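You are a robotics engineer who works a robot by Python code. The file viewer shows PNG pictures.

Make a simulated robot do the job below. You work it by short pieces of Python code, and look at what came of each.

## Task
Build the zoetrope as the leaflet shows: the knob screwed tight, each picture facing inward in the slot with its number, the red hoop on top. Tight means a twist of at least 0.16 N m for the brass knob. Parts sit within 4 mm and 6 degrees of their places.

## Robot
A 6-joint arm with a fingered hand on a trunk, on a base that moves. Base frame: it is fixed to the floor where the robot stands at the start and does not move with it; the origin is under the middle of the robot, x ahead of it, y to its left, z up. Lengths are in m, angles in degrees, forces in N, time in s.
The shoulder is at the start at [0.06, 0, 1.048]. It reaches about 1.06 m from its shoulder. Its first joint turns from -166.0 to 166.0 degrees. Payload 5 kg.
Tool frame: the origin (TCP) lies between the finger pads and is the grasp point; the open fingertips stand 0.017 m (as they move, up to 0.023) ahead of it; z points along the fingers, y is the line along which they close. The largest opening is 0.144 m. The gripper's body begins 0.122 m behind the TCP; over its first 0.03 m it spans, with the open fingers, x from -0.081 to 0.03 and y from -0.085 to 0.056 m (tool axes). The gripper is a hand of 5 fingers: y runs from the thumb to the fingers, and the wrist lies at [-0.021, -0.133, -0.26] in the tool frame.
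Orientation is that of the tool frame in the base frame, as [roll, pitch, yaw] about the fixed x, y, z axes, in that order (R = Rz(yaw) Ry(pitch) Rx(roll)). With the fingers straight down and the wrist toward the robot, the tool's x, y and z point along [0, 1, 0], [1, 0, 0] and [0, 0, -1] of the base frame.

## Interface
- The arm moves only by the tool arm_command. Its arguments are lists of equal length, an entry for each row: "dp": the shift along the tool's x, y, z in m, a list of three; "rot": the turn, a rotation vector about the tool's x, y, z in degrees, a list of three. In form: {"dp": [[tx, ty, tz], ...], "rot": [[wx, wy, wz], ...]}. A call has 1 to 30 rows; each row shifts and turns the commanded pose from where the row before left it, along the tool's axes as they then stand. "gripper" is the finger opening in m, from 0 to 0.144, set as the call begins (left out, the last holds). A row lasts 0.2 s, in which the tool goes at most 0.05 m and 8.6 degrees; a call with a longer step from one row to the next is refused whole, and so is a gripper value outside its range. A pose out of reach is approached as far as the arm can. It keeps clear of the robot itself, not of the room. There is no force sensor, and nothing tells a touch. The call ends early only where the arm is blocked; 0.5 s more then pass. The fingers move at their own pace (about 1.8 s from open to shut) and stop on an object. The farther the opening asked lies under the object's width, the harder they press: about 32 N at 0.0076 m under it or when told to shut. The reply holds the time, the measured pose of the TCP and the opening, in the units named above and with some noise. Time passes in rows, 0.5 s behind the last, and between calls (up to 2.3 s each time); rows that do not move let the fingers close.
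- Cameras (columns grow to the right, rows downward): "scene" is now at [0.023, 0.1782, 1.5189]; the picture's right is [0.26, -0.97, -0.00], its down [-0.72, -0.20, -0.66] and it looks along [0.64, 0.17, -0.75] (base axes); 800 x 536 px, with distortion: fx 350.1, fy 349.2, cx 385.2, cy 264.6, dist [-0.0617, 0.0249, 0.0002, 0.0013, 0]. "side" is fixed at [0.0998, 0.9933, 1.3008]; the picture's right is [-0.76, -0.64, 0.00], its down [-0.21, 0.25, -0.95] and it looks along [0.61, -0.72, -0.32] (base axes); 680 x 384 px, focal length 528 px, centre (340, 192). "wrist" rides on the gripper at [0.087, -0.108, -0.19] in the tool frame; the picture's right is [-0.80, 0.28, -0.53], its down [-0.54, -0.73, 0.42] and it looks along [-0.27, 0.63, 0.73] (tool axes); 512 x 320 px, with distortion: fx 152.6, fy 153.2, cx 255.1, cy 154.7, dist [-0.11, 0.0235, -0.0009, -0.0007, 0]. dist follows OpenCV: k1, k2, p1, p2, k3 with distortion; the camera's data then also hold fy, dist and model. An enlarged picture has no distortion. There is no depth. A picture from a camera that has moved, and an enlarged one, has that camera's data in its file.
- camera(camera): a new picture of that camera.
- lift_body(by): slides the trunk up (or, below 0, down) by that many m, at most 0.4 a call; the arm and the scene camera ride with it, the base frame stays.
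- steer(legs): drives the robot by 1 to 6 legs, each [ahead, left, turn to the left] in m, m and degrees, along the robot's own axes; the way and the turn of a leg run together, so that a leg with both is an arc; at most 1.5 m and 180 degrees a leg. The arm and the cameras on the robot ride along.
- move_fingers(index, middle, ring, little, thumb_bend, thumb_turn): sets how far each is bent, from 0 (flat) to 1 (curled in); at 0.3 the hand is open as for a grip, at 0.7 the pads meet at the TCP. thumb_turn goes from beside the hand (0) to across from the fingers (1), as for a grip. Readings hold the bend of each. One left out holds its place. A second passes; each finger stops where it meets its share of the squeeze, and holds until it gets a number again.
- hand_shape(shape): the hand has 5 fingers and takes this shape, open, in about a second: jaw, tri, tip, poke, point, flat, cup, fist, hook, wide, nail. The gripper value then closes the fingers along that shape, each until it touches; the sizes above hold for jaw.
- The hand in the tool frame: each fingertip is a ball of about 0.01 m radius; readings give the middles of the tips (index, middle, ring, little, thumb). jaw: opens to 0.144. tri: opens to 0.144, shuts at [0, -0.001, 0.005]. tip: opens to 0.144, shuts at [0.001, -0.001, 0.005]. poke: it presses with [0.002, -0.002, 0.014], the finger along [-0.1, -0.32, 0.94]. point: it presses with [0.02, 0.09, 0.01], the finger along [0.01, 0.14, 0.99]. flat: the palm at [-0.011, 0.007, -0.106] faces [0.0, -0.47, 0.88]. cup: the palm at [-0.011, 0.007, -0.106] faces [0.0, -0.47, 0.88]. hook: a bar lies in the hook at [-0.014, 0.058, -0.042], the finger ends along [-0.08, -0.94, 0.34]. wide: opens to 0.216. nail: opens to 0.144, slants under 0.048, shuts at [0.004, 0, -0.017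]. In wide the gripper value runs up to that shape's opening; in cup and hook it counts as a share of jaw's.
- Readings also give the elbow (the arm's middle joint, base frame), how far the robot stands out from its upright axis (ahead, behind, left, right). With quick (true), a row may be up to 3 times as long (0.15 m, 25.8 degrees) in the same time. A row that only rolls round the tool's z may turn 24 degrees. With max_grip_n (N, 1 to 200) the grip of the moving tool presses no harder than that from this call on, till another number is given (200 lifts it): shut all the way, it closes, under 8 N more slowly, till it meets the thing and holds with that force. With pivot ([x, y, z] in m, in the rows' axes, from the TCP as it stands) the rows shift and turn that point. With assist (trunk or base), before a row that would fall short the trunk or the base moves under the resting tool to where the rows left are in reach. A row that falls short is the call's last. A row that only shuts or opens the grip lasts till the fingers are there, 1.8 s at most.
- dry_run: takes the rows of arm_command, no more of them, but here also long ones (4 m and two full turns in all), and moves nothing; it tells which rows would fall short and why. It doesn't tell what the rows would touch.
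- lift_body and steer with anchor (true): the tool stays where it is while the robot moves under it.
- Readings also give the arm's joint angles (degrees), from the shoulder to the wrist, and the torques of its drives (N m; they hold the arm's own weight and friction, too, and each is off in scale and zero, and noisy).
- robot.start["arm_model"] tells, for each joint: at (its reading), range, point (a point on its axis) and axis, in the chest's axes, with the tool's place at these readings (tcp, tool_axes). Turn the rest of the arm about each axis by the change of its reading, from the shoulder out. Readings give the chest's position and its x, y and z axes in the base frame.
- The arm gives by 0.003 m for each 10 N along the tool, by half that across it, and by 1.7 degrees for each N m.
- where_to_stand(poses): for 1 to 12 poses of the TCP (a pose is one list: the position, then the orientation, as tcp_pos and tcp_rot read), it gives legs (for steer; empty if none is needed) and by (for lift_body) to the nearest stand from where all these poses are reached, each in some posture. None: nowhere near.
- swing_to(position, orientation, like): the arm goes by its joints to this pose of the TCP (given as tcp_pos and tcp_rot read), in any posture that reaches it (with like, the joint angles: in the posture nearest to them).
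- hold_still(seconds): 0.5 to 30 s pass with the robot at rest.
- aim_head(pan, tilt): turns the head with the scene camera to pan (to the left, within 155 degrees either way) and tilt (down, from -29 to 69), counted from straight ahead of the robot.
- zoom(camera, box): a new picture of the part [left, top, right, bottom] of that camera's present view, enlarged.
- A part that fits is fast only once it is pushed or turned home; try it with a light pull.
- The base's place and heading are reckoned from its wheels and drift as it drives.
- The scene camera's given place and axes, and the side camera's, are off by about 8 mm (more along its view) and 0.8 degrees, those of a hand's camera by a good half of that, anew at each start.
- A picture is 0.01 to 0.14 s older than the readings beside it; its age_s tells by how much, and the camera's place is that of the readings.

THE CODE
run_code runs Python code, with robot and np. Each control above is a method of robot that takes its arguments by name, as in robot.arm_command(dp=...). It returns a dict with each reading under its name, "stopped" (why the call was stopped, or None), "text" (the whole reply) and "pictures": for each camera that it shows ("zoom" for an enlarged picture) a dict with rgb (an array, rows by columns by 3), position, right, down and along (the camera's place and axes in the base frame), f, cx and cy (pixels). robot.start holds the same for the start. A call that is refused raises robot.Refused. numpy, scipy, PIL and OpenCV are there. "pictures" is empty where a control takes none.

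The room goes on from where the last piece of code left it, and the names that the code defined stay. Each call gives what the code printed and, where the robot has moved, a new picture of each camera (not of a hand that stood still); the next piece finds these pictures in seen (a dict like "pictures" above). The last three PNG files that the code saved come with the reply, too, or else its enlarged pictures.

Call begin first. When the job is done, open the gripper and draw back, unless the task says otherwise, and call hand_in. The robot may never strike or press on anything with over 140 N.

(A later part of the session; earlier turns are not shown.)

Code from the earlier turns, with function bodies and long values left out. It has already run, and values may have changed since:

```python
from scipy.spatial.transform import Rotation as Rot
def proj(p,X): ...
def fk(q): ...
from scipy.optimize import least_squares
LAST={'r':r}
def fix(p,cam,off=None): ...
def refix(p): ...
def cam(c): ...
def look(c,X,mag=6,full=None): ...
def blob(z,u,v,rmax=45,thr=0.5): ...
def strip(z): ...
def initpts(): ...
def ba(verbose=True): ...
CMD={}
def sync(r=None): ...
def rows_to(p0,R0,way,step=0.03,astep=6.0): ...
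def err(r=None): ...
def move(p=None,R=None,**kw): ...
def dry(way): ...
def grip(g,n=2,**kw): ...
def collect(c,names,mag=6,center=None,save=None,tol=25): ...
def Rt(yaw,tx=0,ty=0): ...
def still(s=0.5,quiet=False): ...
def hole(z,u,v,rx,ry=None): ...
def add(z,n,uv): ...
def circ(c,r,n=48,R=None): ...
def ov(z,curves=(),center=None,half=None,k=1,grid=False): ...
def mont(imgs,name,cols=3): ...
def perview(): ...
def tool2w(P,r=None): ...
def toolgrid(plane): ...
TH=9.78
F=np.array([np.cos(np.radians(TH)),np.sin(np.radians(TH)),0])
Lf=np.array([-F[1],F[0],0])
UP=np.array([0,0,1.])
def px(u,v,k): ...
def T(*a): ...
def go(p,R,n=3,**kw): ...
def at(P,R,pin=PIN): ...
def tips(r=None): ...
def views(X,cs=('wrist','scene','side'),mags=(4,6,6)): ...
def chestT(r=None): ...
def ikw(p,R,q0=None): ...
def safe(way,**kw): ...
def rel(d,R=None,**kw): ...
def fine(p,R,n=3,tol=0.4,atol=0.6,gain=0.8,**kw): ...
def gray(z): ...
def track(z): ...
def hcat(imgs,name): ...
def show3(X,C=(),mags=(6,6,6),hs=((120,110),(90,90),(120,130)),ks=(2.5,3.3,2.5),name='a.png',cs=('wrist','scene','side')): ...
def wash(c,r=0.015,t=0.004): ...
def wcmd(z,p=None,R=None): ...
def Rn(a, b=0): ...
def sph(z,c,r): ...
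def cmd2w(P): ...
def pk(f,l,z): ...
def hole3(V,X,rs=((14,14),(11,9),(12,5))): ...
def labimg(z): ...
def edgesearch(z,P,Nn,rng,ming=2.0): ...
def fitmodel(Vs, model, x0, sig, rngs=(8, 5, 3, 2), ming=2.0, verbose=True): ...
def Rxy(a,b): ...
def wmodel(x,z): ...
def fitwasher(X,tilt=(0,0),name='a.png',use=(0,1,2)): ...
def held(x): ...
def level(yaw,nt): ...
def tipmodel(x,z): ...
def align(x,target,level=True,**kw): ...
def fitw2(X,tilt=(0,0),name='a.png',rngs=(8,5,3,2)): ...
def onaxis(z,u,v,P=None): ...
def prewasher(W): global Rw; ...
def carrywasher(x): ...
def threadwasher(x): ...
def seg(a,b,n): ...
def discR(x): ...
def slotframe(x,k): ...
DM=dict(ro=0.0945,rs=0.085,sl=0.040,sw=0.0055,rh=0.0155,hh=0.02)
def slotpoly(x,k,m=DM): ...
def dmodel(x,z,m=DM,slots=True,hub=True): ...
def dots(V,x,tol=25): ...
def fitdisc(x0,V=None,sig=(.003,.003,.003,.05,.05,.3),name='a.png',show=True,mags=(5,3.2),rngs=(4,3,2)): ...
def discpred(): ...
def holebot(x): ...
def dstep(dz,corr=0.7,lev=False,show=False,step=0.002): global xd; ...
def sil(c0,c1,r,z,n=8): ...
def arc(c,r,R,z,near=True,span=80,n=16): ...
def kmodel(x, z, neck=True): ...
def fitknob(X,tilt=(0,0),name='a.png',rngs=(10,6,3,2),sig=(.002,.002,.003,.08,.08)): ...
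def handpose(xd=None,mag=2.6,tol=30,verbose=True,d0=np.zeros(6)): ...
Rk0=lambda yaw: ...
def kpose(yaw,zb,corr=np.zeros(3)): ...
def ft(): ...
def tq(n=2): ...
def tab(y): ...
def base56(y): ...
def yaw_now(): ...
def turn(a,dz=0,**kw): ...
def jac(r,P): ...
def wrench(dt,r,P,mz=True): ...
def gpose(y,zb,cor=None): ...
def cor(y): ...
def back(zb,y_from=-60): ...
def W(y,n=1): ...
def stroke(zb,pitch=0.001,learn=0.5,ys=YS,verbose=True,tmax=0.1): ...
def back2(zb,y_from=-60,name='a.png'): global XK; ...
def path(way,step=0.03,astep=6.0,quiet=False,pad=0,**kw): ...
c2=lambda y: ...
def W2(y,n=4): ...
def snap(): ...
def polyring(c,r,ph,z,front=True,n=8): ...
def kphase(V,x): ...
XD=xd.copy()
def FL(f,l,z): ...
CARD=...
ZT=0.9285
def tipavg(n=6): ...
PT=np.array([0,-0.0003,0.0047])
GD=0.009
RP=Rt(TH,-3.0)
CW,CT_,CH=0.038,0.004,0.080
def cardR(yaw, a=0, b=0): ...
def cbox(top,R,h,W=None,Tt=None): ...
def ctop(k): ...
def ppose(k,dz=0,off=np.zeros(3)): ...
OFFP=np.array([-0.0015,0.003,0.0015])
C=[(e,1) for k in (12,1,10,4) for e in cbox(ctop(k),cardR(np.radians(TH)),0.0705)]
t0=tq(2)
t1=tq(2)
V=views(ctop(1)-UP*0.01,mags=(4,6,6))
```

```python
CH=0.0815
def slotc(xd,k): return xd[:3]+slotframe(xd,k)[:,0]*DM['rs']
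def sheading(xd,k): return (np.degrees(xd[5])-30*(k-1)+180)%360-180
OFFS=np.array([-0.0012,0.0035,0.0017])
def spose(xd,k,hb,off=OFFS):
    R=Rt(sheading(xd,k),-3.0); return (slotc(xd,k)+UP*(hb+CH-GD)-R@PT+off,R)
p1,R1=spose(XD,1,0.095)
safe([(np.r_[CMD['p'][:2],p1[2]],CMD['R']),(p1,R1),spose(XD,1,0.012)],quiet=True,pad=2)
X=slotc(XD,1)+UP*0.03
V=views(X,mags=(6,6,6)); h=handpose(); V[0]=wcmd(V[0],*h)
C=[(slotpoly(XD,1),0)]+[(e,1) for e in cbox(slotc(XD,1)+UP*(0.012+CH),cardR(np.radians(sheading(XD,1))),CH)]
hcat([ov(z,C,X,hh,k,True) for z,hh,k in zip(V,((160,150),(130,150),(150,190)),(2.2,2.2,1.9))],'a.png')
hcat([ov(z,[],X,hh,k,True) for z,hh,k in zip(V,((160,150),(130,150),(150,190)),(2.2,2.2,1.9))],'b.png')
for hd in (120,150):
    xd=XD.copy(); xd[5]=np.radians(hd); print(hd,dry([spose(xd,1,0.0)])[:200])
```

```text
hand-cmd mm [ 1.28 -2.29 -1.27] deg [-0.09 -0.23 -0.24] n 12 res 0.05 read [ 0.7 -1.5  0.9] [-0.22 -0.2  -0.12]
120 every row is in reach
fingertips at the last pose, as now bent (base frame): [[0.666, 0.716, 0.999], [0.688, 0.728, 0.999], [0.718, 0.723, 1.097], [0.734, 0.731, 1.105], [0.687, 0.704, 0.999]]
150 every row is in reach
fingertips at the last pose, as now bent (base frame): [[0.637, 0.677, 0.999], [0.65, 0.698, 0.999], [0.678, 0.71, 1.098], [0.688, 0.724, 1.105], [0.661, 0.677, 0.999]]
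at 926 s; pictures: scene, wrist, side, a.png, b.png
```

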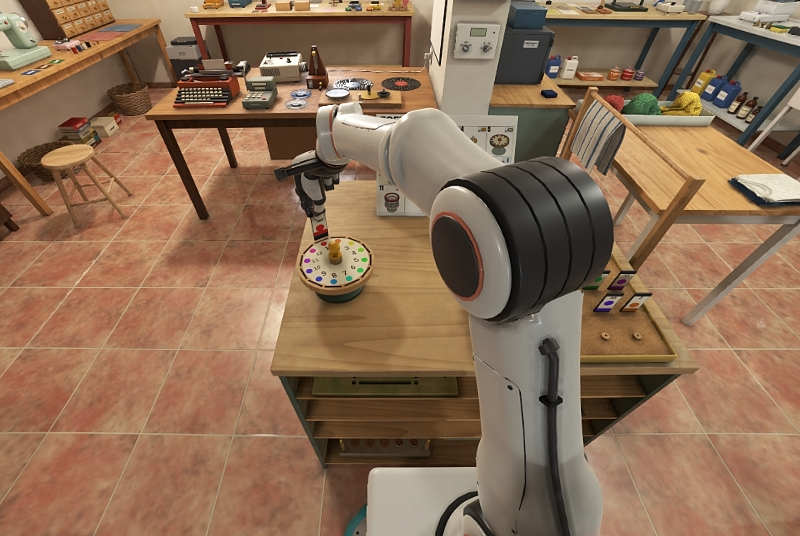

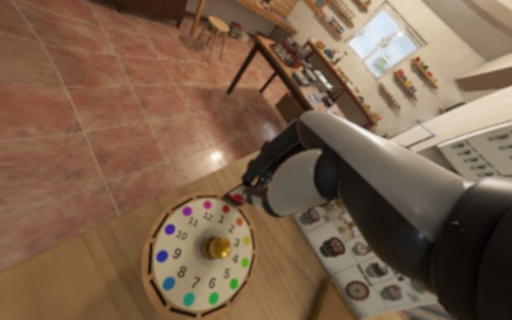

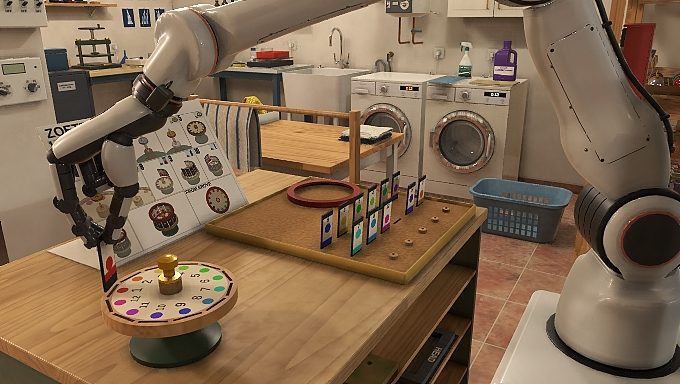

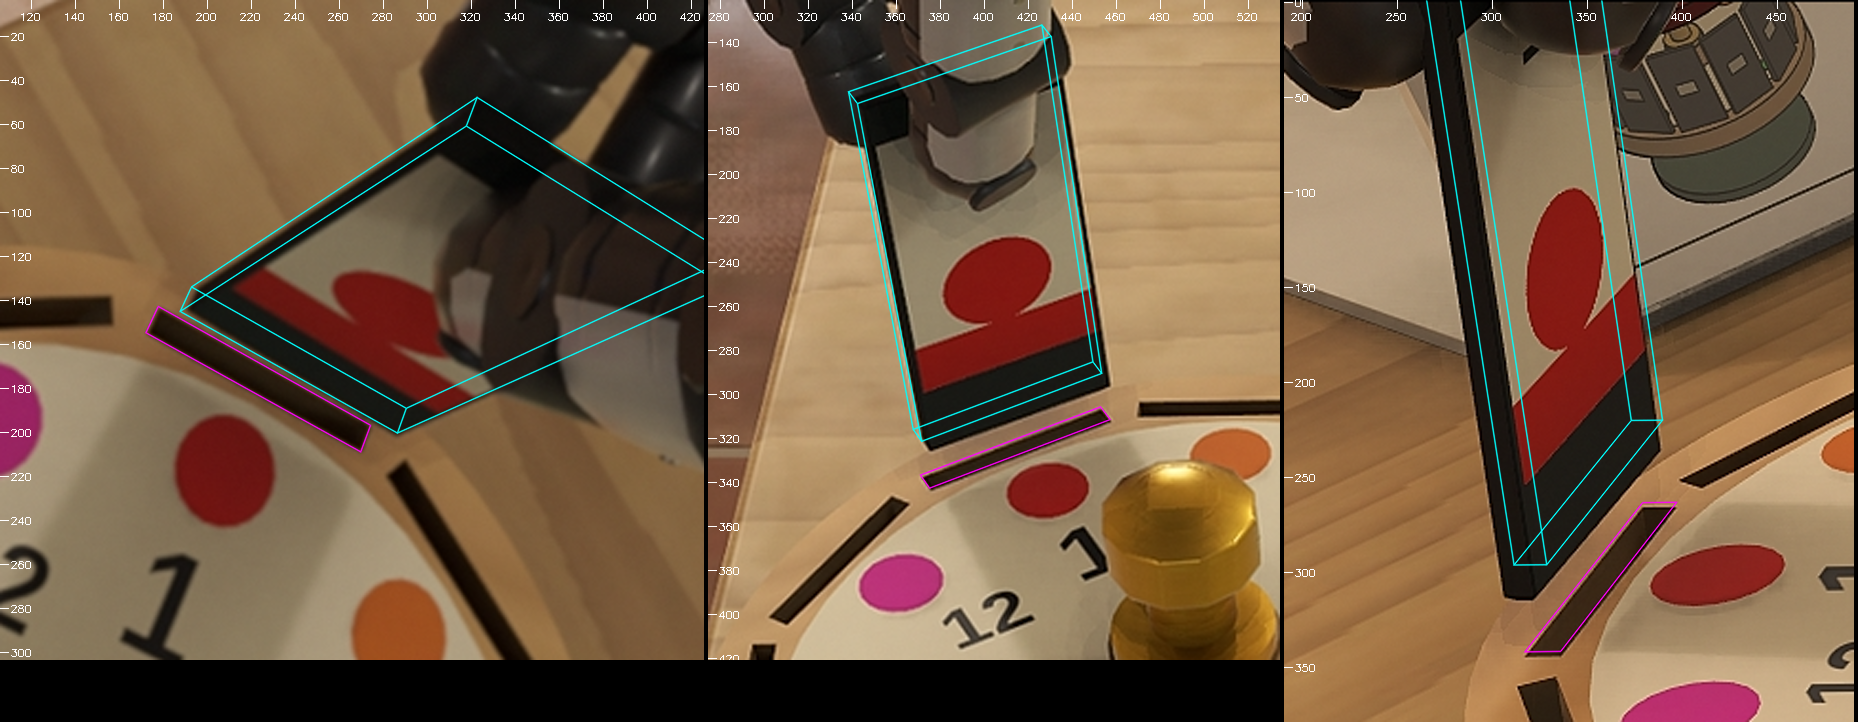

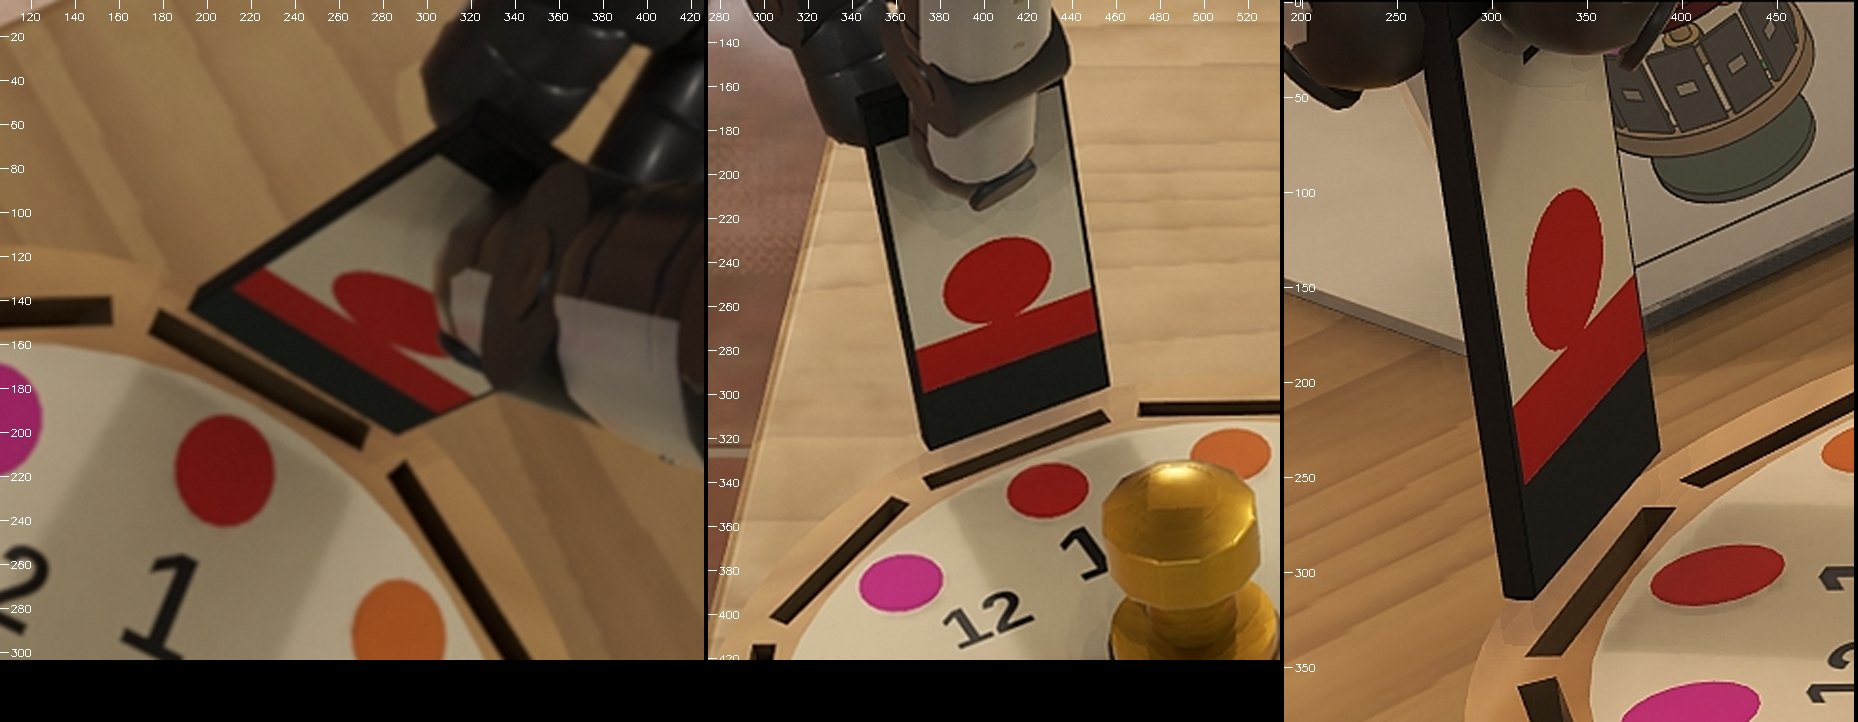

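```python
from scipy.ndimage import map_coordinates, gaussian_filter1d
def lum(z):
    if '_L' not in z: z['_L']=np.array(z['rgb']).astype('float32').max(2)*0.5+np.array(z['rgb']).astype('float32').mean(2)*0.5
    return z['_L']
def darkedge(z,P,N,rng,dmax=75,cmin=22):
    L=lum(z); ss=np.arange(-rng-4,rng+4.01,0.25)
    Q=P[:,None,:]+N[:,None,:]*ss[None,:,None]
    v=map_coordinates(L,[Q[...,1],Q[...,0]],order=1,mode='nearest')
    vs=gaussian_filter1d(v,3,axis=1); g=np.gradient(vs,axis=1)
    m=10; inside=np.roll(vs,m,1); outside=np.roll(vs,-m,1)
    sc=g*(inside<dmax)*(np.abs(ss)<=rng)[None]*(1-0.3*np.abs(ss)[None]/max(rng,1))
    i=np.argmax(sc,1); r=np.arange(len(P)); i=np.clip(i,14,len(ss)-15)
    # local max of the plain gradient
    for _ in range(4):
        i=np.where(g[r,i+1]>g[r,i],i+1,np.where(g[r,i-1]>g[r,i],i-1,i)); i=np.clip(i,12,len(ss)-13)
    a,b,c=g[r,i-1],g[r,i],g[r,i+1]; d=np.clip(0.5*(a-c)/(a-2*b+c-1e-9),-1,1)
    s=ss[i]+0.25*d
    H,Wd=L.shape
    ok=(outside[r,i]-inside[r,i]>cmin)&(inside[r,i]<dmax)&(np.abs(s)<=rng)&(P[:,0]>4)&(P[:,1]>4)&(P[:,0]<Wd-5)&(P[:,1]<H-5)
    return s,ok
def lin(A,B,n,m=0.06): return A+(B-A)*np.linspace(m,1-m,n)[:,None]
def card_sil(x,z,W=None,Tt=None,hmax=0.055,vis=None):
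    # x: bottom centre(3), yaw, a, b -> list of (points, inner point)
    W=W or CW; Tt=Tt or CT_; R=cardR(*x[3:6]); o=np.array(z['position'])
    xv=x if vis is None else vis; ol=cardR(*xv[3:6]).T@(o-xv[:3])
    c=lambda i,j,h: x[:3]+R@np.array([i*W/2,j*Tt/2,h])
    si=np.sign(ol[0]) if abs(ol[0])>W/2 else 0; sj=np.sign(ol[1]) if abs(ol[1])>Tt/2 else 0
    E=[]
    if sj: E.append(lin(c(-1,sj,0),c(1,sj,0),30))
    if si: E.append(lin(c(si,-1,0),c(si,1,0),3,0.3))
    for i in (-1,1):
        for j in (-1,1):
            if (i==si)!=(j==sj):
                pic=(j==-1 and sj==-1)
                hh=0.012 if pic else hmax
                E.append(lin(c(i,j,0.001),c(i,j,hh),12 if pic else 30,0.02))
    return E
def normals(z,E,inner,sh=np.zeros(2)):
    Ps=[];Ns=[]
    for C,ci in zip(E,inner):
        P=proj(z,C)+sh; t=P[-1]-P[0]; t/=np.linalg.norm(t); n=np.array([-t[1],t[0]])
        if n@(P.mean(0)-proj(z,ci)[0]-sh)<0: n=-n
        Ps.append(P);Ns.append(np.tile(n,(len(P),1)))
    return np.concatenate(Ps),np.concatenate(Ns)
def slot_edges(xd,k,sw,sl):
    R=slotframe(xd,k); c=slotc(xd,k); q=lambda i,j: c+R@np.array([i*sw/2,j*sl/2,0])
    return [lin(q(1,-1),q(1,1),24),lin(q(-1,-1),q(-1,1),24),lin(q(-1,1),q(1,1),4,0.25),lin(q(-1,-1),q(1,-1),4,0.25)],c
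def fitslot(z,xd,ks,rngs=(4,2.5,1.5),dims=False):
    y=np.array([0,0,DM['sw']*1000,DM['sl']*1000])
    def E(y):
        L=[];I=[]
        for k in ks:
            e,c=slot_edges(xd,k,y[2]/1000,y[3]/1000); L+=e; I+=[c]*4
        return L,I
    for rng in rngs:
        L,I=E(y); P,N=normals(z,L,I,y[:2]); s,ok=darkedge(z,P,N,rng,dmax=95); Q=P+N*s[:,None]
        f=lambda y:np.r_[((proj(z,np.concatenate(E(y)[0]))+y[:2]-Q)*N).sum(1)[ok],y[:2]*0.05,(y[2]-DM['sw']*1000)*.3,(y[3]-DM['sl']*1000)*.3]
        r=least_squares(f,y,loss='cauchy',f_scale=0.4); y=r.x
    return y,ok.sum(),np.median(abs(r.fun))
def shifted(z,sh):
    q={k:v for k,v in z.items() if k!='raw'}; q['cx']=z['cx']+sh[0]; q['cy']=z['cy']+sh[1]; return q
def fitcard(Vs,x0,rngs=(14,8,4,2),dims=False,sig=(.003,.003,.004,.08,.08,.05),verbose=True):
    x0=np.r_[x0[:6],CW,CT_]; sig=np.r_[sig,[.002,.002] if dims else [1e-6,1e-6]]; x=x0.copy()
    for rng in rngs:
        D=[]; xv=x.copy()
        for z in Vs:
            E=card_sil(x,z,x[6],x[7]); ci=x[:3]+cardR(*x[3:6])[:,2]*0.02
            P,N=normals(z,E,[ci]*len(E)); s,ok=darkedge(z,P,N,rng,dmax=60); D.append((z,P+N*s[:,None],N,ok))
        def f(y):
            xx=x0+y*sig
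            return np.r_[np.concatenate([((proj(z,np.concatenate(card_sil(xx,z,xx[6],xx[7],vis=xv)))-Q)*N).sum(1)[ok] for z,Q,N,ok in D]),y*0.5]
        r=least_squares(f,(x-x0)/sig,loss='cauchy',f_scale=max(0.4,rng/5),jac='3-point'); x=x0+r.x*sig
    if verbose: print('card fit n',[int(d[3].sum()) for d in D],'med',np.median(abs(r.fun)).round(2))
    return x
def relslot(x,xd,k):
    R=slotframe(xd,k); d=R.T@(x[:3]-slotc(xd,k)); Rc=cardR(*x[3:6]); u=R.T@Rc[:,2]
    dy=(np.degrees(x[3])-sheading(xd,k)+180)%360-180
    return dict(rad=round(d[0]*1000,2),tan=round(d[1]*1000,2),h=round(d[2]*1000,2),yaw=round(dy,2),lean_out=round(np.degrees(u[0]),2),lean_ccw=round(np.degrees(u[1]),2))
VS=[]
for z in V:
    y,n,m=fitslot(z,XD,(1,2,12)); print(z['cam'],y.round(2),n,round(m,2)); VS.append(shifted(z,y[:2]))
x=fitcard(VS,np.r_[slotc(XD,1)+UP*0.009,np.radians(sheading(XD,1)),0,0],dims=True); print(x[6:]*1000,relslot(x,XD,1))
```

```text
wrist [ 0.6   0.49  4.2  38.3 ] 166 0.09
scene [ 0.68  1.11  4.41 38.42] 168 0.07
side [ 0.08  2.5   4.46 38.53] 130 0.08
card fit n [75, 75, 75] med 0.08
[37.88596647  3.83549349] {'rad': np.float64(2.18), 'tan': np.float64(-1.91), 'h': np.float64(7.03), 'yaw': np.float64(-1.87), 'lean_out': np.float64(-0.73), 'lean_ccw': np.float64(0.55)}
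at 926 s; pictures: none, as the robot has not moved
```

```python
CW,CT_=0.0379,0.00385
def shifted(z,sh):
    q=dict(z); q['cx']=z['cx']+sh[0]; q['cy']=z['cy']+sh[1]; return q
def relslot(x,xd,k):
    R=slotframe(xd,k); d=R.T@(x[:3]-slotc(xd,k)); Rc=cardR(*x[3:6]); u=R.T@Rc[:,2]
    dy=(np.degrees(x[3])-sheading(xd,k)+180)%360-180
    return np.array([d[0]*1000,d[1]*1000,d[2]*1000,dy,np.degrees(u[0]),np.degrees(u[1])])
ST={}
def nb(k): return [(k-1+d)%12+1 for d in (0,1,-1)]
def measure(k,x0,ks=None,name=None,rngs=(8,4,2),cs=('wrist','scene','side'),newshift=True):
    X=slotc(XD,k)+UP*0.02
    V=views(X,cs=cs,mags=(6,6,6)); VS=[]
    for z in V:
        c=z['cam']
        if c=='wrist':
            h=handpose(verbose=False)
            if h is None: continue
            z=wcmd(z,*h)
        if newshift or c=='wrist':
            y,n,m=fitslot(z,XD,ks or nb(k)); ST[c]=y[:2]
        VS.append(shifted(z,ST[c]))
    x=fitcard(VS,x0,rngs=rngs,verbose=False)[:6]; e=relslot(x,XD,k)
    if name: showcard(VS,x,k,name)
    return x,e,VS
def showcard(VS,x,k,name):
    X=slotc(XD,k)+UP*0.012; hs=dict(wrist=((110,100),2.8),scene=((90,100),3.2),side=((120,130),2.5))
    hcat([ov(z,[(slotpoly(XD,k),0)]+[(c,1) for c in card_sil(x,z)],X,*hs[z['cam']],True) for z in VS],name)
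def steer_card(x,k,h,gain=1.0,rot=True,rad=0,tan=0):
    # move so the card's bottom centre goes to h above slot k, upright; returns predicted card pose
    Rs=slotframe(XD,k); tgt=slotc(XD,k)+Rs@np.array([rad,tan,h])
    Rw=np.stack([Rs[:,1],Rs[:,0],Rs[:,2]],1); Rc=cardR(*x[3:6])
    dR=Rw@Rc.T if rot else np.eye(3); dR=Rot.from_rotvec(Rot.from_matrix(dR).as_rotvec()*gain).as_matrix()
    d=tgt-x[:3]; d[:2]*=gain; nb_=x[:3]+d
    move(nb_+dR@(CMD['p']-x[:3]),dR@CMD['R'],step=0.003,astep=2,quiet=True,pad=1)
    xn=x.copy(); xn[:3]=nb_
    if rot: xn[3]=np.radians(sheading(XD,k)); xn[4:6]=0
    return xn
x=x[:6]
for i,(h,rot) in enumerate([(0.005,True),(0.004,True),(0.003,False),(0.002,False),(0.0015,False)]):
    xn=steer_card(x,1,h,1.0 if i<1 else 0.8,rot)
    x,e,VS=measure(1,xn,ks=(2,12),name='a.png' if i==4 else None); print(h,e.round(2),{k:v.round(1).tolist() for k,v in ST.items()})
```

```text
0.005 [-1.02  0.    0.83  0.03  0.21  0.08] {'wrist': [0.6, 0.6], 'scene': [0.7, 1.2], 'side': [0.1, 2.4]}
0.004 [-1.19 -0.01  7.72 -0.21  0.35  0.03] {'wrist': [0.8, 0.5], 'scene': [0.6, 1.1], 'side': [0.1, 2.4]}
0.003 [-0.02  0.54 -0.29  0.    0.41 -0.4 ] {'wrist': [0.5, 0.5], 'scene': [0.8, 1.3], 'side': [0.1, 2.4]}
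0.002 [-0.1   0.82 -0.26  0.91  1.81 -1.1 ] {'wrist': [0.7, 0.6], 'scene': [0.6, 1.2], 'side': [0.1, 2.4]}
0.0015 [-0.04  0.61 -0.35  0.89  1.95 -1.12] {'wrist': [0.4, 0.6], 'scene': [0.6, 1.1], 'side': [0.1, 2.4]}
at 929 s; pictures: scene, wrist, side, a.png
```

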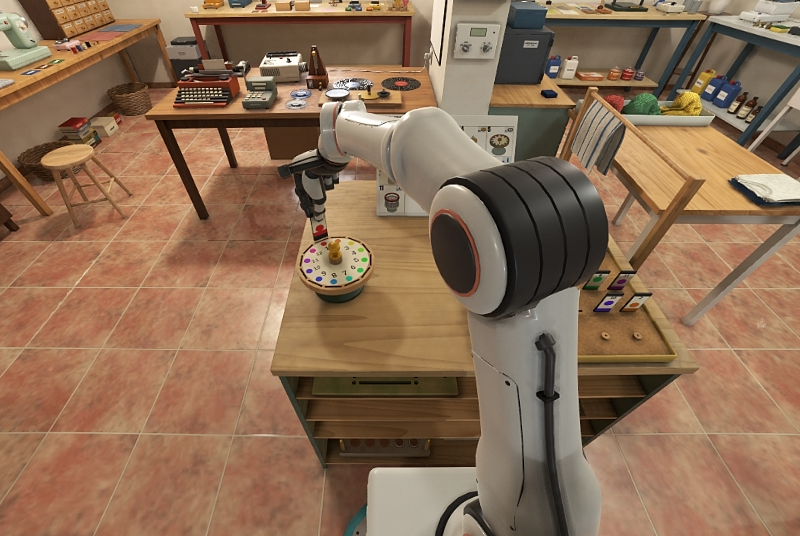

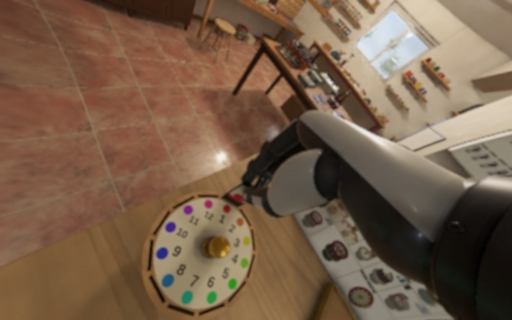

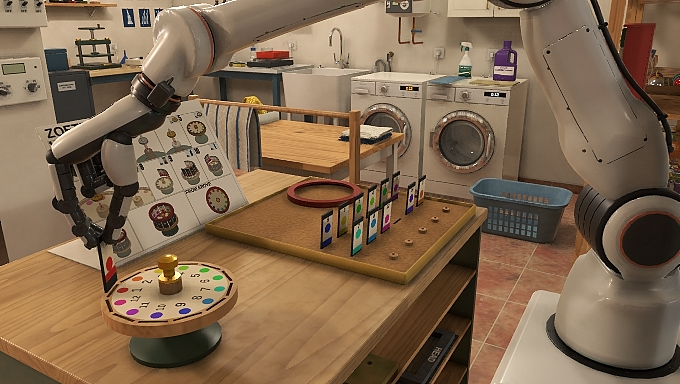

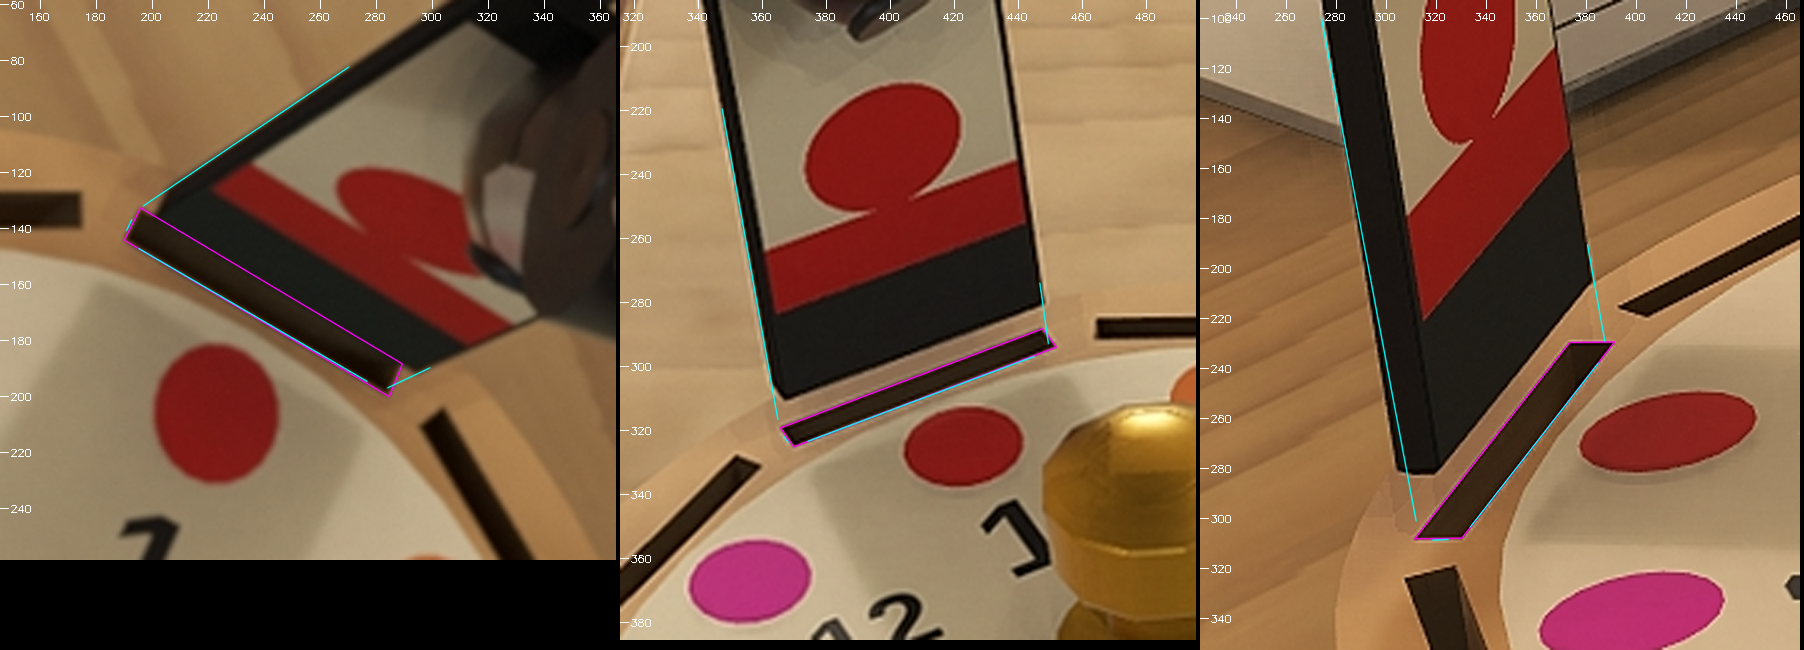

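```python
HB=0.0135
def card_edges(x,z,W=None,Tt=None,hb=None,hmax=0.055,vis=None,bottom=True,hmin=0.002):
    W=W or CW; Tt=Tt or CT_; hb=hb or HB; R=cardR(*x[3:6]); o=np.array(z['position'])
    xv=x if vis is None else vis; ol=cardR(*xv[3:6]).T@(o-xv[:3])
    c=lambda i,j,h: x[:3]+R@np.array([i*W/2,j*Tt/2,h])
    si=np.sign(ol[0]) if abs(ol[0])>W/2 else 0; sj=np.sign(ol[1]) if abs(ol[1])>Tt/2 else 0
    E=[];I=[]
    if bottom:
        if sj: E.append(lin(c(-1,sj,0),c(1,sj,0),30)); I.append(c(0,0,0.02))
        if si: E.append(lin(c(si,-1,0),c(si,1,0),3,0.3)); I.append(c(si,0,0.02))
    if sj==-1 and abs(ol[1])>0.2*abs(ol[0]): E.append(lin(c(-1,-1,hb),c(1,-1,hb),24,0.12)); I.append(c(0,-1,0))
    for i in (-1,1):
        for j in (-1,1):
            if (i==si)!=(j==sj):
                pic=(j==-1 and sj==-1)
                if pic and hmin>0.009: continue
                E.append(lin(c(i,j,hmin),c(i,j,0.0125 if pic else hmax),12 if pic else 30,0.02)); I.append(c(0,0,0.01))
    return E,I
def fitcard(Vs,x0,rngs=(14,8,4,2),dims=False,sig=(.003,.003,.004,.08,.08,.05),verbose=True,**kw):
    x0=np.r_[x0[:6],CW,CT_,HB]; sig=np.r_[sig,[1e-6,1e-6,.003] if dims else [1e-6]*3]; x=x0.copy()
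    for rng in rngs:
        D=[]; xv=x.copy()
        for z in Vs:
            E,I=card_edges(x,z,*x[6:],**kw)
            P,N=normals(z,E,I); s,ok=darkedge(z,P,N,rng,dmax=60); D.append((z,P+N*s[:,None],N,ok))
        def f(y):
            xx=x0+y*sig
            return np.r_[np.concatenate([((proj(z,np.concatenate(card_edges(xx,z,*xx[6:],vis=xv,**kw)[0]))-Q)*N).sum(1)[ok] for z,Q,N,ok in D]),y*0.5]
        r=least_squares(f,(x-x0)/sig,loss='cauchy',f_scale=max(0.4,rng/5),jac='3-point'); x=x0+r.x*sig
    LAST['fit']=([int(d[3].sum()) for d in D],round(float(np.median(abs(r.fun))),2),round(float(np.mean(abs(r.fun)<0.6)),2))
    if verbose: print('card fit',LAST['fit'])
    return x
def showcard(VS,x,k,name):
    X=slotc(XD,k)+UP*0.012; hs=dict(wrist=((110,100),2.8),scene=((90,100),3.2),side=((120,130),2.5))
    hcat([ov(z,[(slotpoly(XD,k),0)]+[(c,1) for c in card_edges(x,z)[0]],X,*hs[z['cam']],True) for z in VS],name)
x0=np.r_[slotc(XD,1)+UP*0.007,np.radians(sheading(XD,1)),0,0]
xx=fitcard(VS,x0,rngs=(6,4,2),dims=True); print(xx[6:]*1000,relslot(xx,XD,1).round(2)); HB=xx[8]
x=fitcard(VS,xx,rngs=(6,4,2),bottom=False)[:6]; print(relslot(x,XD,1).round(2))
showcard(VS,x,1,'a.png')
```

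```text
card fit ([70, 99, 99], 0.09, 0.9)
[37.89998831  3.8500223  14.72371265] [ 0.93  0.05  6.96 -0.22  0.15 -0.31]
card fit ([66, 66, 66], 0.11, 0.88)
[ 0.89  0.1   6.97 -0.25  0.21 -0.41]
at 929 s; pictures: a.png
```

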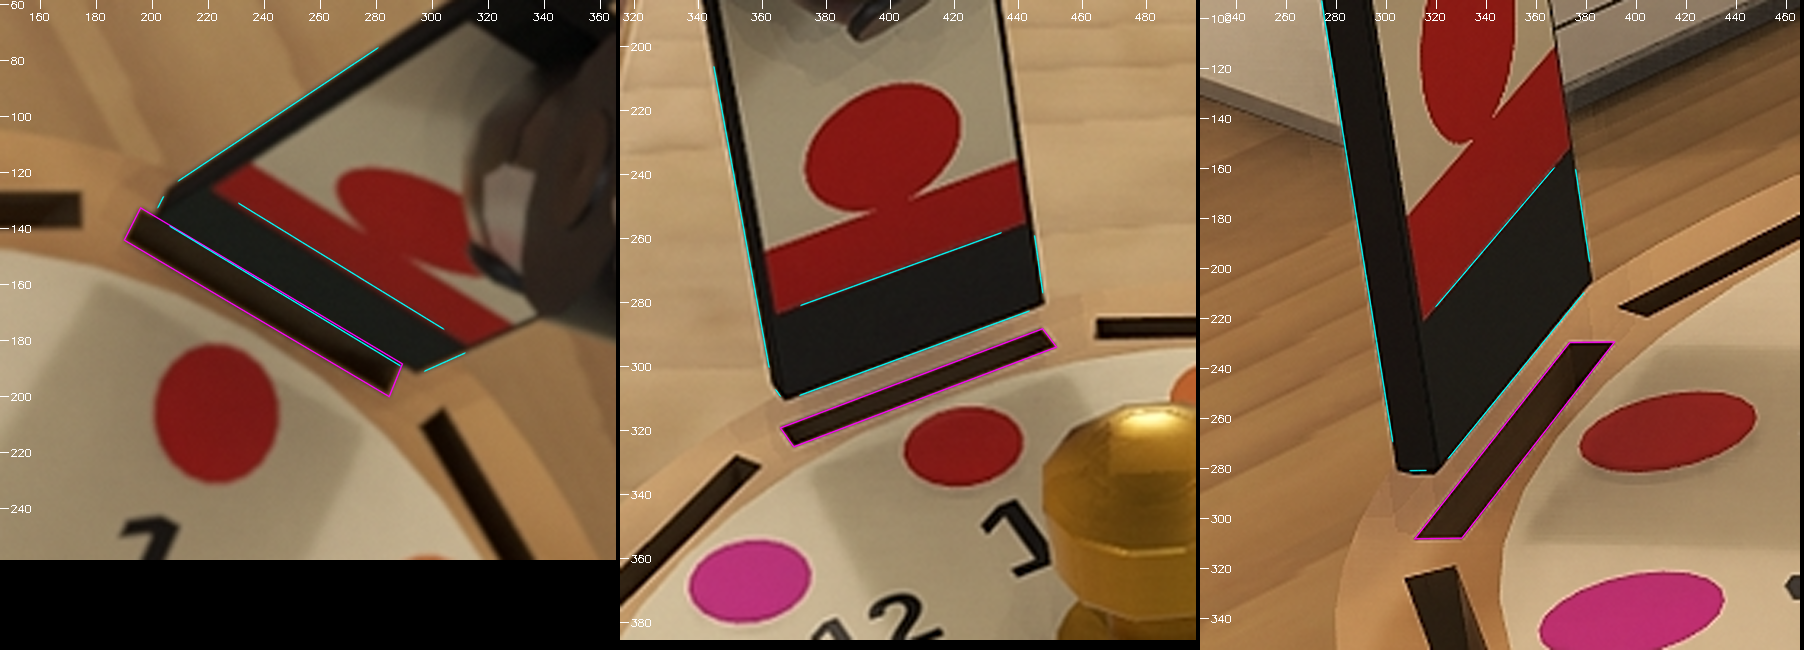

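```python
def measure(k,x0,ks=None,name=None,rngs=(8,4,2),cs=('wrist','scene','side'),newshift=True,**kw):
    X=slotc(XD,k)+UP*0.02
    V=views(X,cs=cs,mags=(6,6,6)); VS=[]
    for z in V:
        c=z['cam']
        if c=='wrist':
            h=handpose(verbose=False)
            if h is None: continue
            z=wcmd(z,*h); LAST['hp']=h
        if newshift or c=='wrist':
            y,n,m=fitslot(z,XD,ks or nb(k)); ST[c]=y[:2]
        VS.append(shifted(z,ST[c]))
    kw.setdefault('bottom',False)
    x=fitcard(VS,x0,rngs=rngs,verbose=False,**kw)[:6]; e=relslot(x,XD,k)
    if name: showcard(VS,x,k,name)
    return x,e,VS
for i,(h,rot) in enumerate([(0.005,True),(0.004,False),(0.003,False),(0.002,False),(0.0012,False)]):
    c0=CMD['p'].copy(); xn=steer_card(x,1,h,0.8,rot); dc=slotframe(XD,1).T@(CMD['p']-c0)*1000
    x,e,VS=measure(1,xn,ks=(2,12),name='a.png' if i==4 else None); print(h,'cmd',dc.round(2),e.round(2),LAST['fit'])
```

```text
0.005 cmd [-0.98  0.4  -1.99] [ 0.2  -0.43  5.59  0.27 -0.19 -0.06] ([66, 66, 66], 0.12, 0.89)
0.004 cmd [-0.16  0.34 -1.59] [ 0.19 -0.    3.78  0.25 -0.09 -0.14] ([66, 66, 66], 0.11, 0.89)
0.003 cmd [-0.15  0.   -0.78] [-0.53  0.54  3.35  0.22 -0.17 -0.12] ([66, 66, 66], 0.13, 0.9)
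0.002 cmd [ 0.43 -0.43 -1.35] [-0.07 -0.4   1.05  0.23 -0.14 -0.18] ([66, 66, 66], 0.13, 0.92)
0.0012 cmd [0.05 0.32 0.15] [-0.87 -1.18  1.9   0.61  0.56  0.58] ([66, 66, 66], 0.11, 0.92)
at 932 s; pictures: scene, wrist, side, a.png
```

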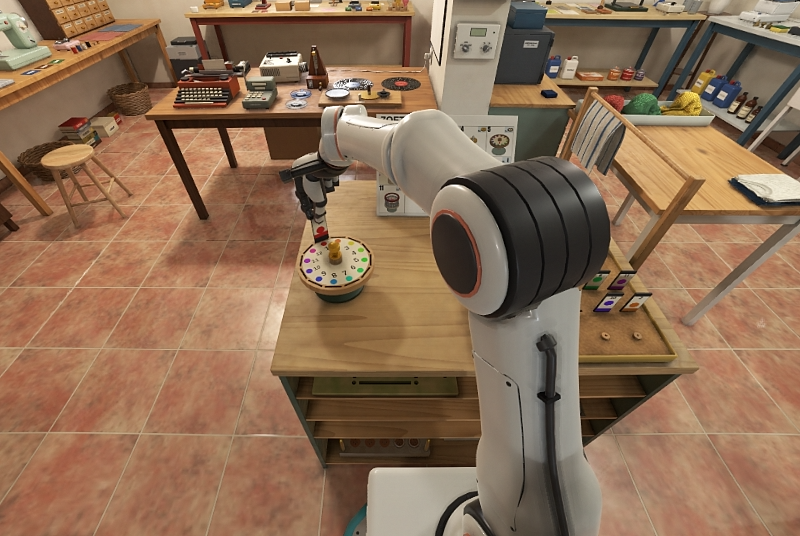

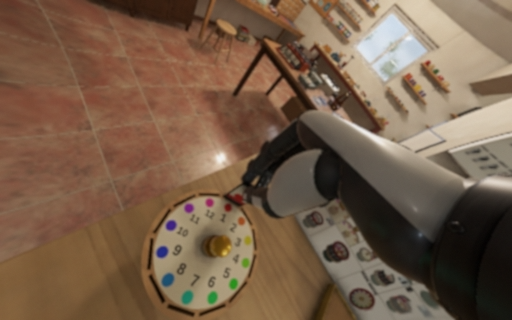

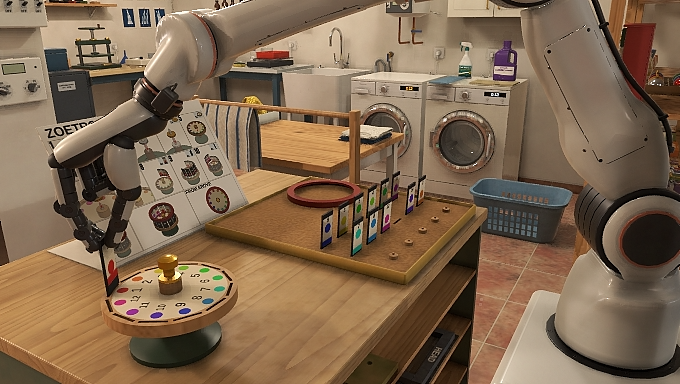

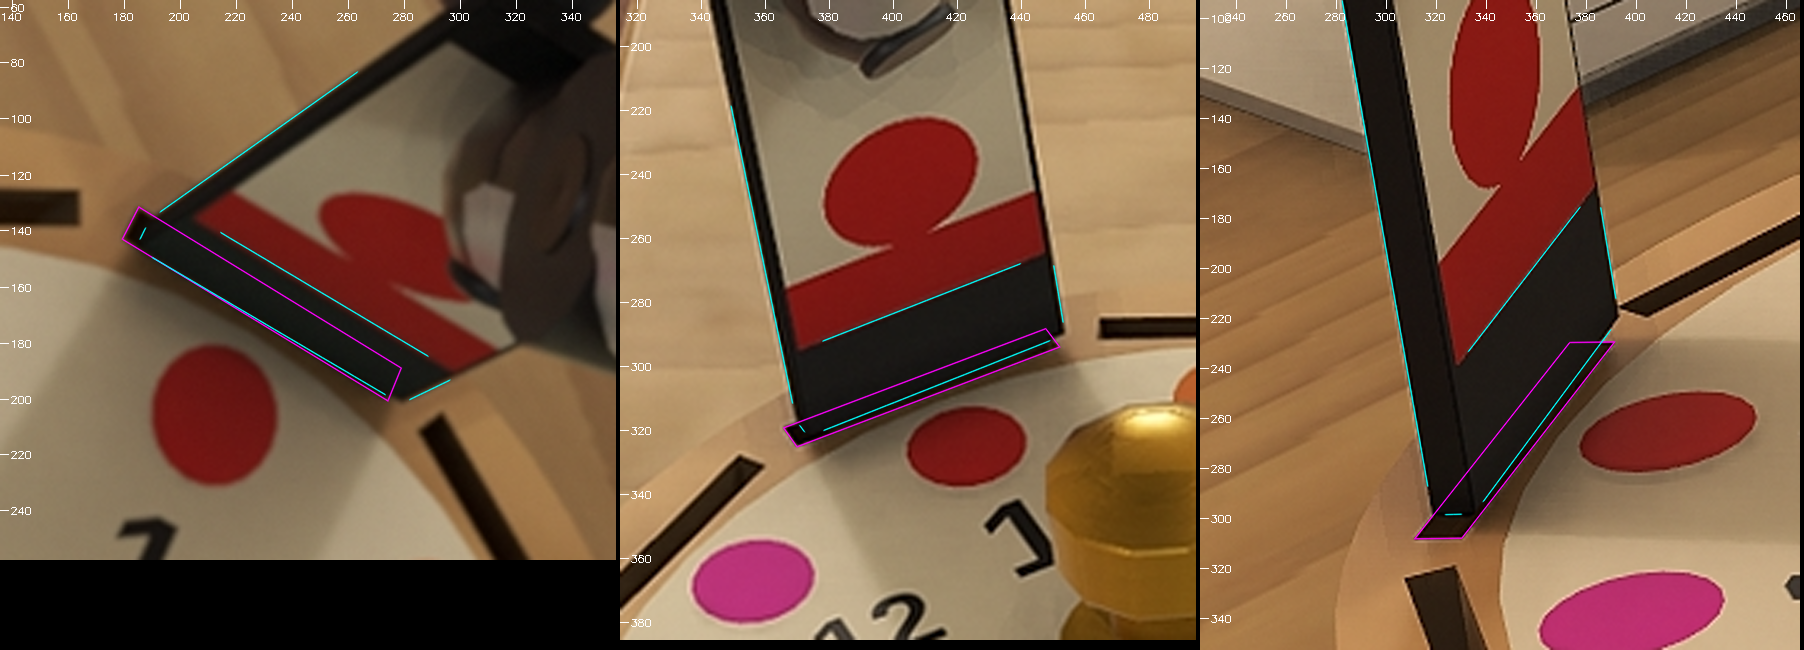

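```python
def joint_dirs(d):
    J=jac(LAST['r'],CMD['p']); return np.degrees(np.linalg.solve(J.T,np.r_[d,0,0,0]))
print('down 1mm',joint_dirs(-UP*0.001).round(3))
for nm,d in (('F',F),('L',Lf)): print(nm,joint_dirs(d*0.001).round(3))
def approach(p,R,side=np.zeros(3),up=0.004):
    path([(p+UP*up+side,R),(p+UP*up*0.5,R),(p,R)],step=0.004,astep=2,quiet=True,pad=1)
P0=CMD['p']+UP*0.0005; R0=CMD['R']
for i in range(5):
    approach(P0,R0,Lf*0.0015)
    x,e,VS=measure(1,x,ks=(2,12)); print(e.round(2),LAST['fit'])
    if i in (1,3):
        P0=P0-slotframe(XD,1)@np.r_[e[:2]/1000,0]
```

```text
down 1mm [-0.     0.039  0.088  0.085 -0.144 -0.015]
F [ 0.04   0.149 -0.211 -0.001  0.082 -0.063]
L [-0.092  0.064 -0.091 -0.113  0.007  0.166]
[-1.23 -1.86  2.8   0.6   0.82  0.69] ([66, 66, 66], 0.09, 0.89)
[-4.21  1.46  2.16  1.94  3.46 -1.2 ] ([65, 66, 64], 0.14, 0.87)
[-1.04 -0.28  2.15  1.99  3.51 -1.29] ([66, 66, 66], 0.11, 0.89)
[ 2.17 -1.11  2.2   1.81  1.29 -0.56] ([66, 66, 66], 0.11, 0.89)
[ 0.59  0.21  2.82  1.81  1.28 -0.64] ([66, 66, 66], 0.15, 0.88)
at 938 s; pictures: scene, wrist, side, 1885_zoom.png, 1887_zoom.png, 1889_zoom.png
```

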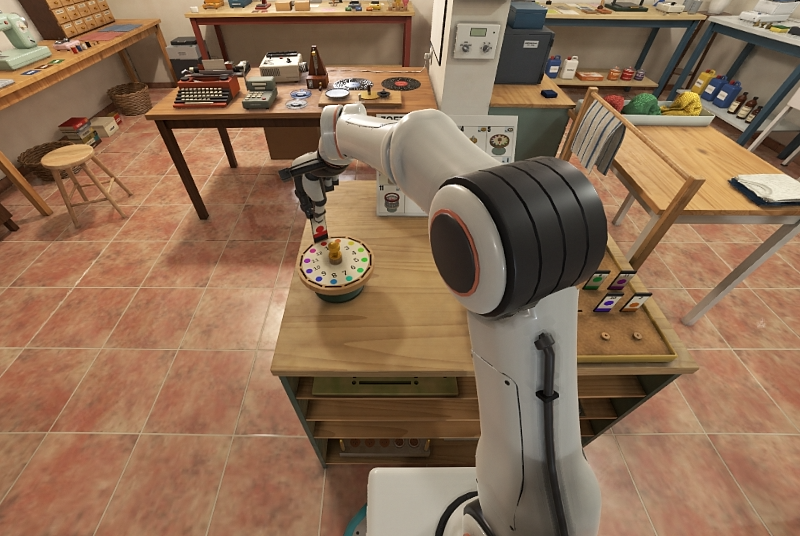

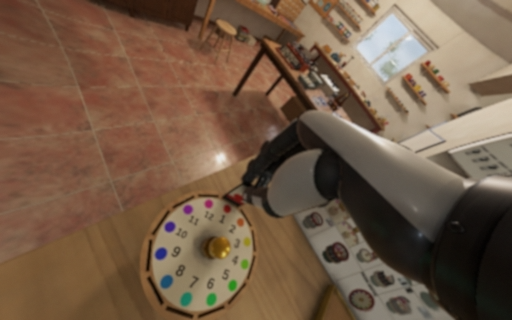

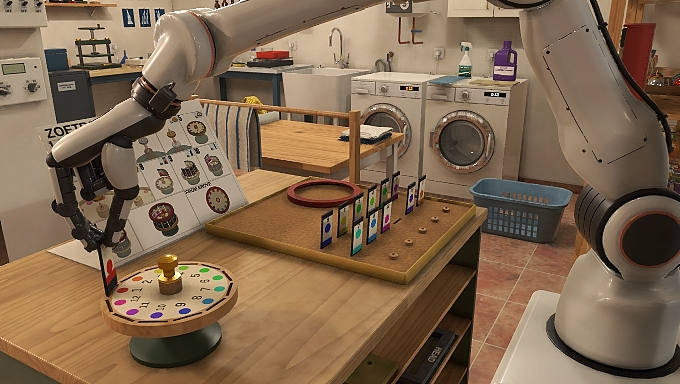

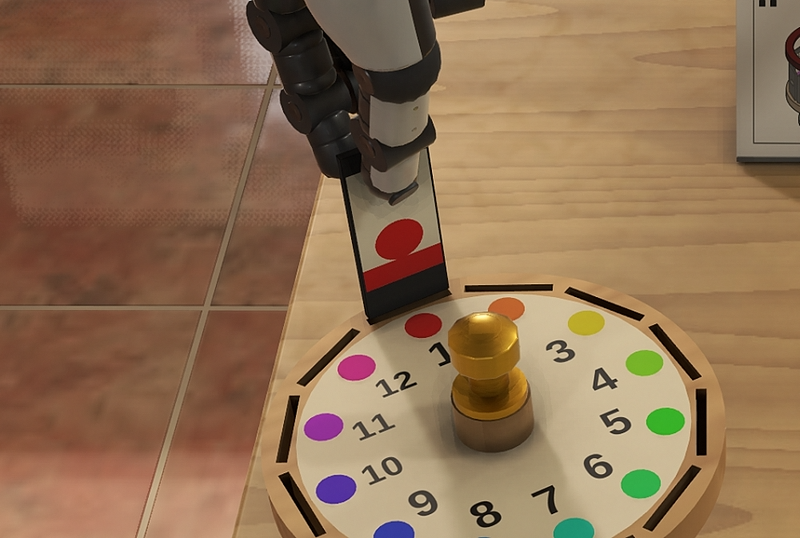

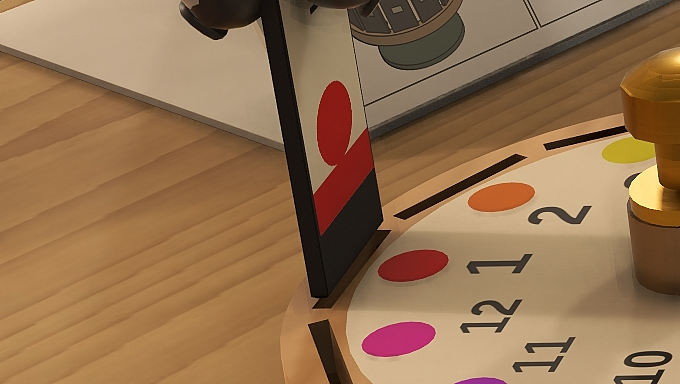

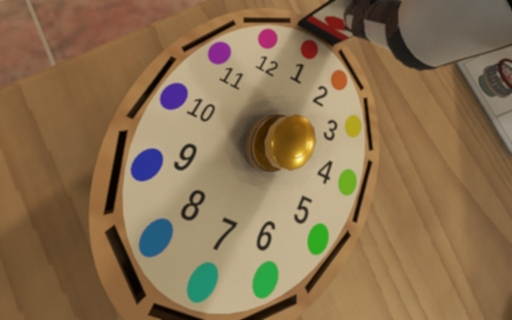

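```python
def inhand(x):
    p,R=LAST['hp']; Rc=R.T@cardR(*x[3:6]); return np.r_[R.T@(x[:3]-p)*1000,np.degrees([Rc[1,2],Rc[0,2],Rc[0,1]])].round(2)
P0=CMD['p']+UP*0.009; x[2]+=0.009
for i in range(6):
    if i<4: approach(P0,R0,Lf*0.0015)
    else: still(2,True)
    x,e,VS=measure(1,x,ks=(2,12),rngs=(14,8,4,2)); print(e.round(2),'inhand',inhand(x),'hand',(slotframe(XD,1).T@(LAST['hp'][0]-CMD['p'])*1000).round(2),LAST['r']['finger_gap'])
showcard(VS,x,1,'a.png')
```

```text
[ 0.29  0.46 11.29  1.79  1.27 -0.62] inhand [-1.69 -4.97 82.04  4.16 -0.41 -0.25] hand [-1.45 -2.   -1.91] 0.0003
[-0.53  2.09 11.31  1.07  1.74 -1.98] inhand [ 0.25 -5.49 82.31  4.56 -1.83 -0.96] hand [-1.67 -2.25 -1.6 ] 0.0003
[-0.16  1.92 11.23  1.04  1.64 -1.94] inhand [ 0.33 -5.46 82.38  4.55 -1.83 -1.  ] hand [-1.45 -2.43 -1.62] 0.0003
[ 0.94  1.73 11.2   1.31  0.87 -1.93] inhand [ 0.13 -4.3  82.59  3.74 -1.79 -0.76] hand [-1.47 -2.48 -1.5 ] 0.0003
[ 0.95  1.64 10.99  1.3   0.84 -1.91] inhand [ 0.14 -4.32 82.6   3.72 -1.76 -0.76] hand [-1.46 -2.58 -1.7 ] 0.0003
[ 0.62 -1.05 11.55 -1.07  0.94 -0.05] inhand [-2.53 -4.72 81.94  3.89  0.13 -3.14] hand [-1.44 -2.64 -1.77] 0.0003
at 947 s; pictures: scene, wrist, side, a.png
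```

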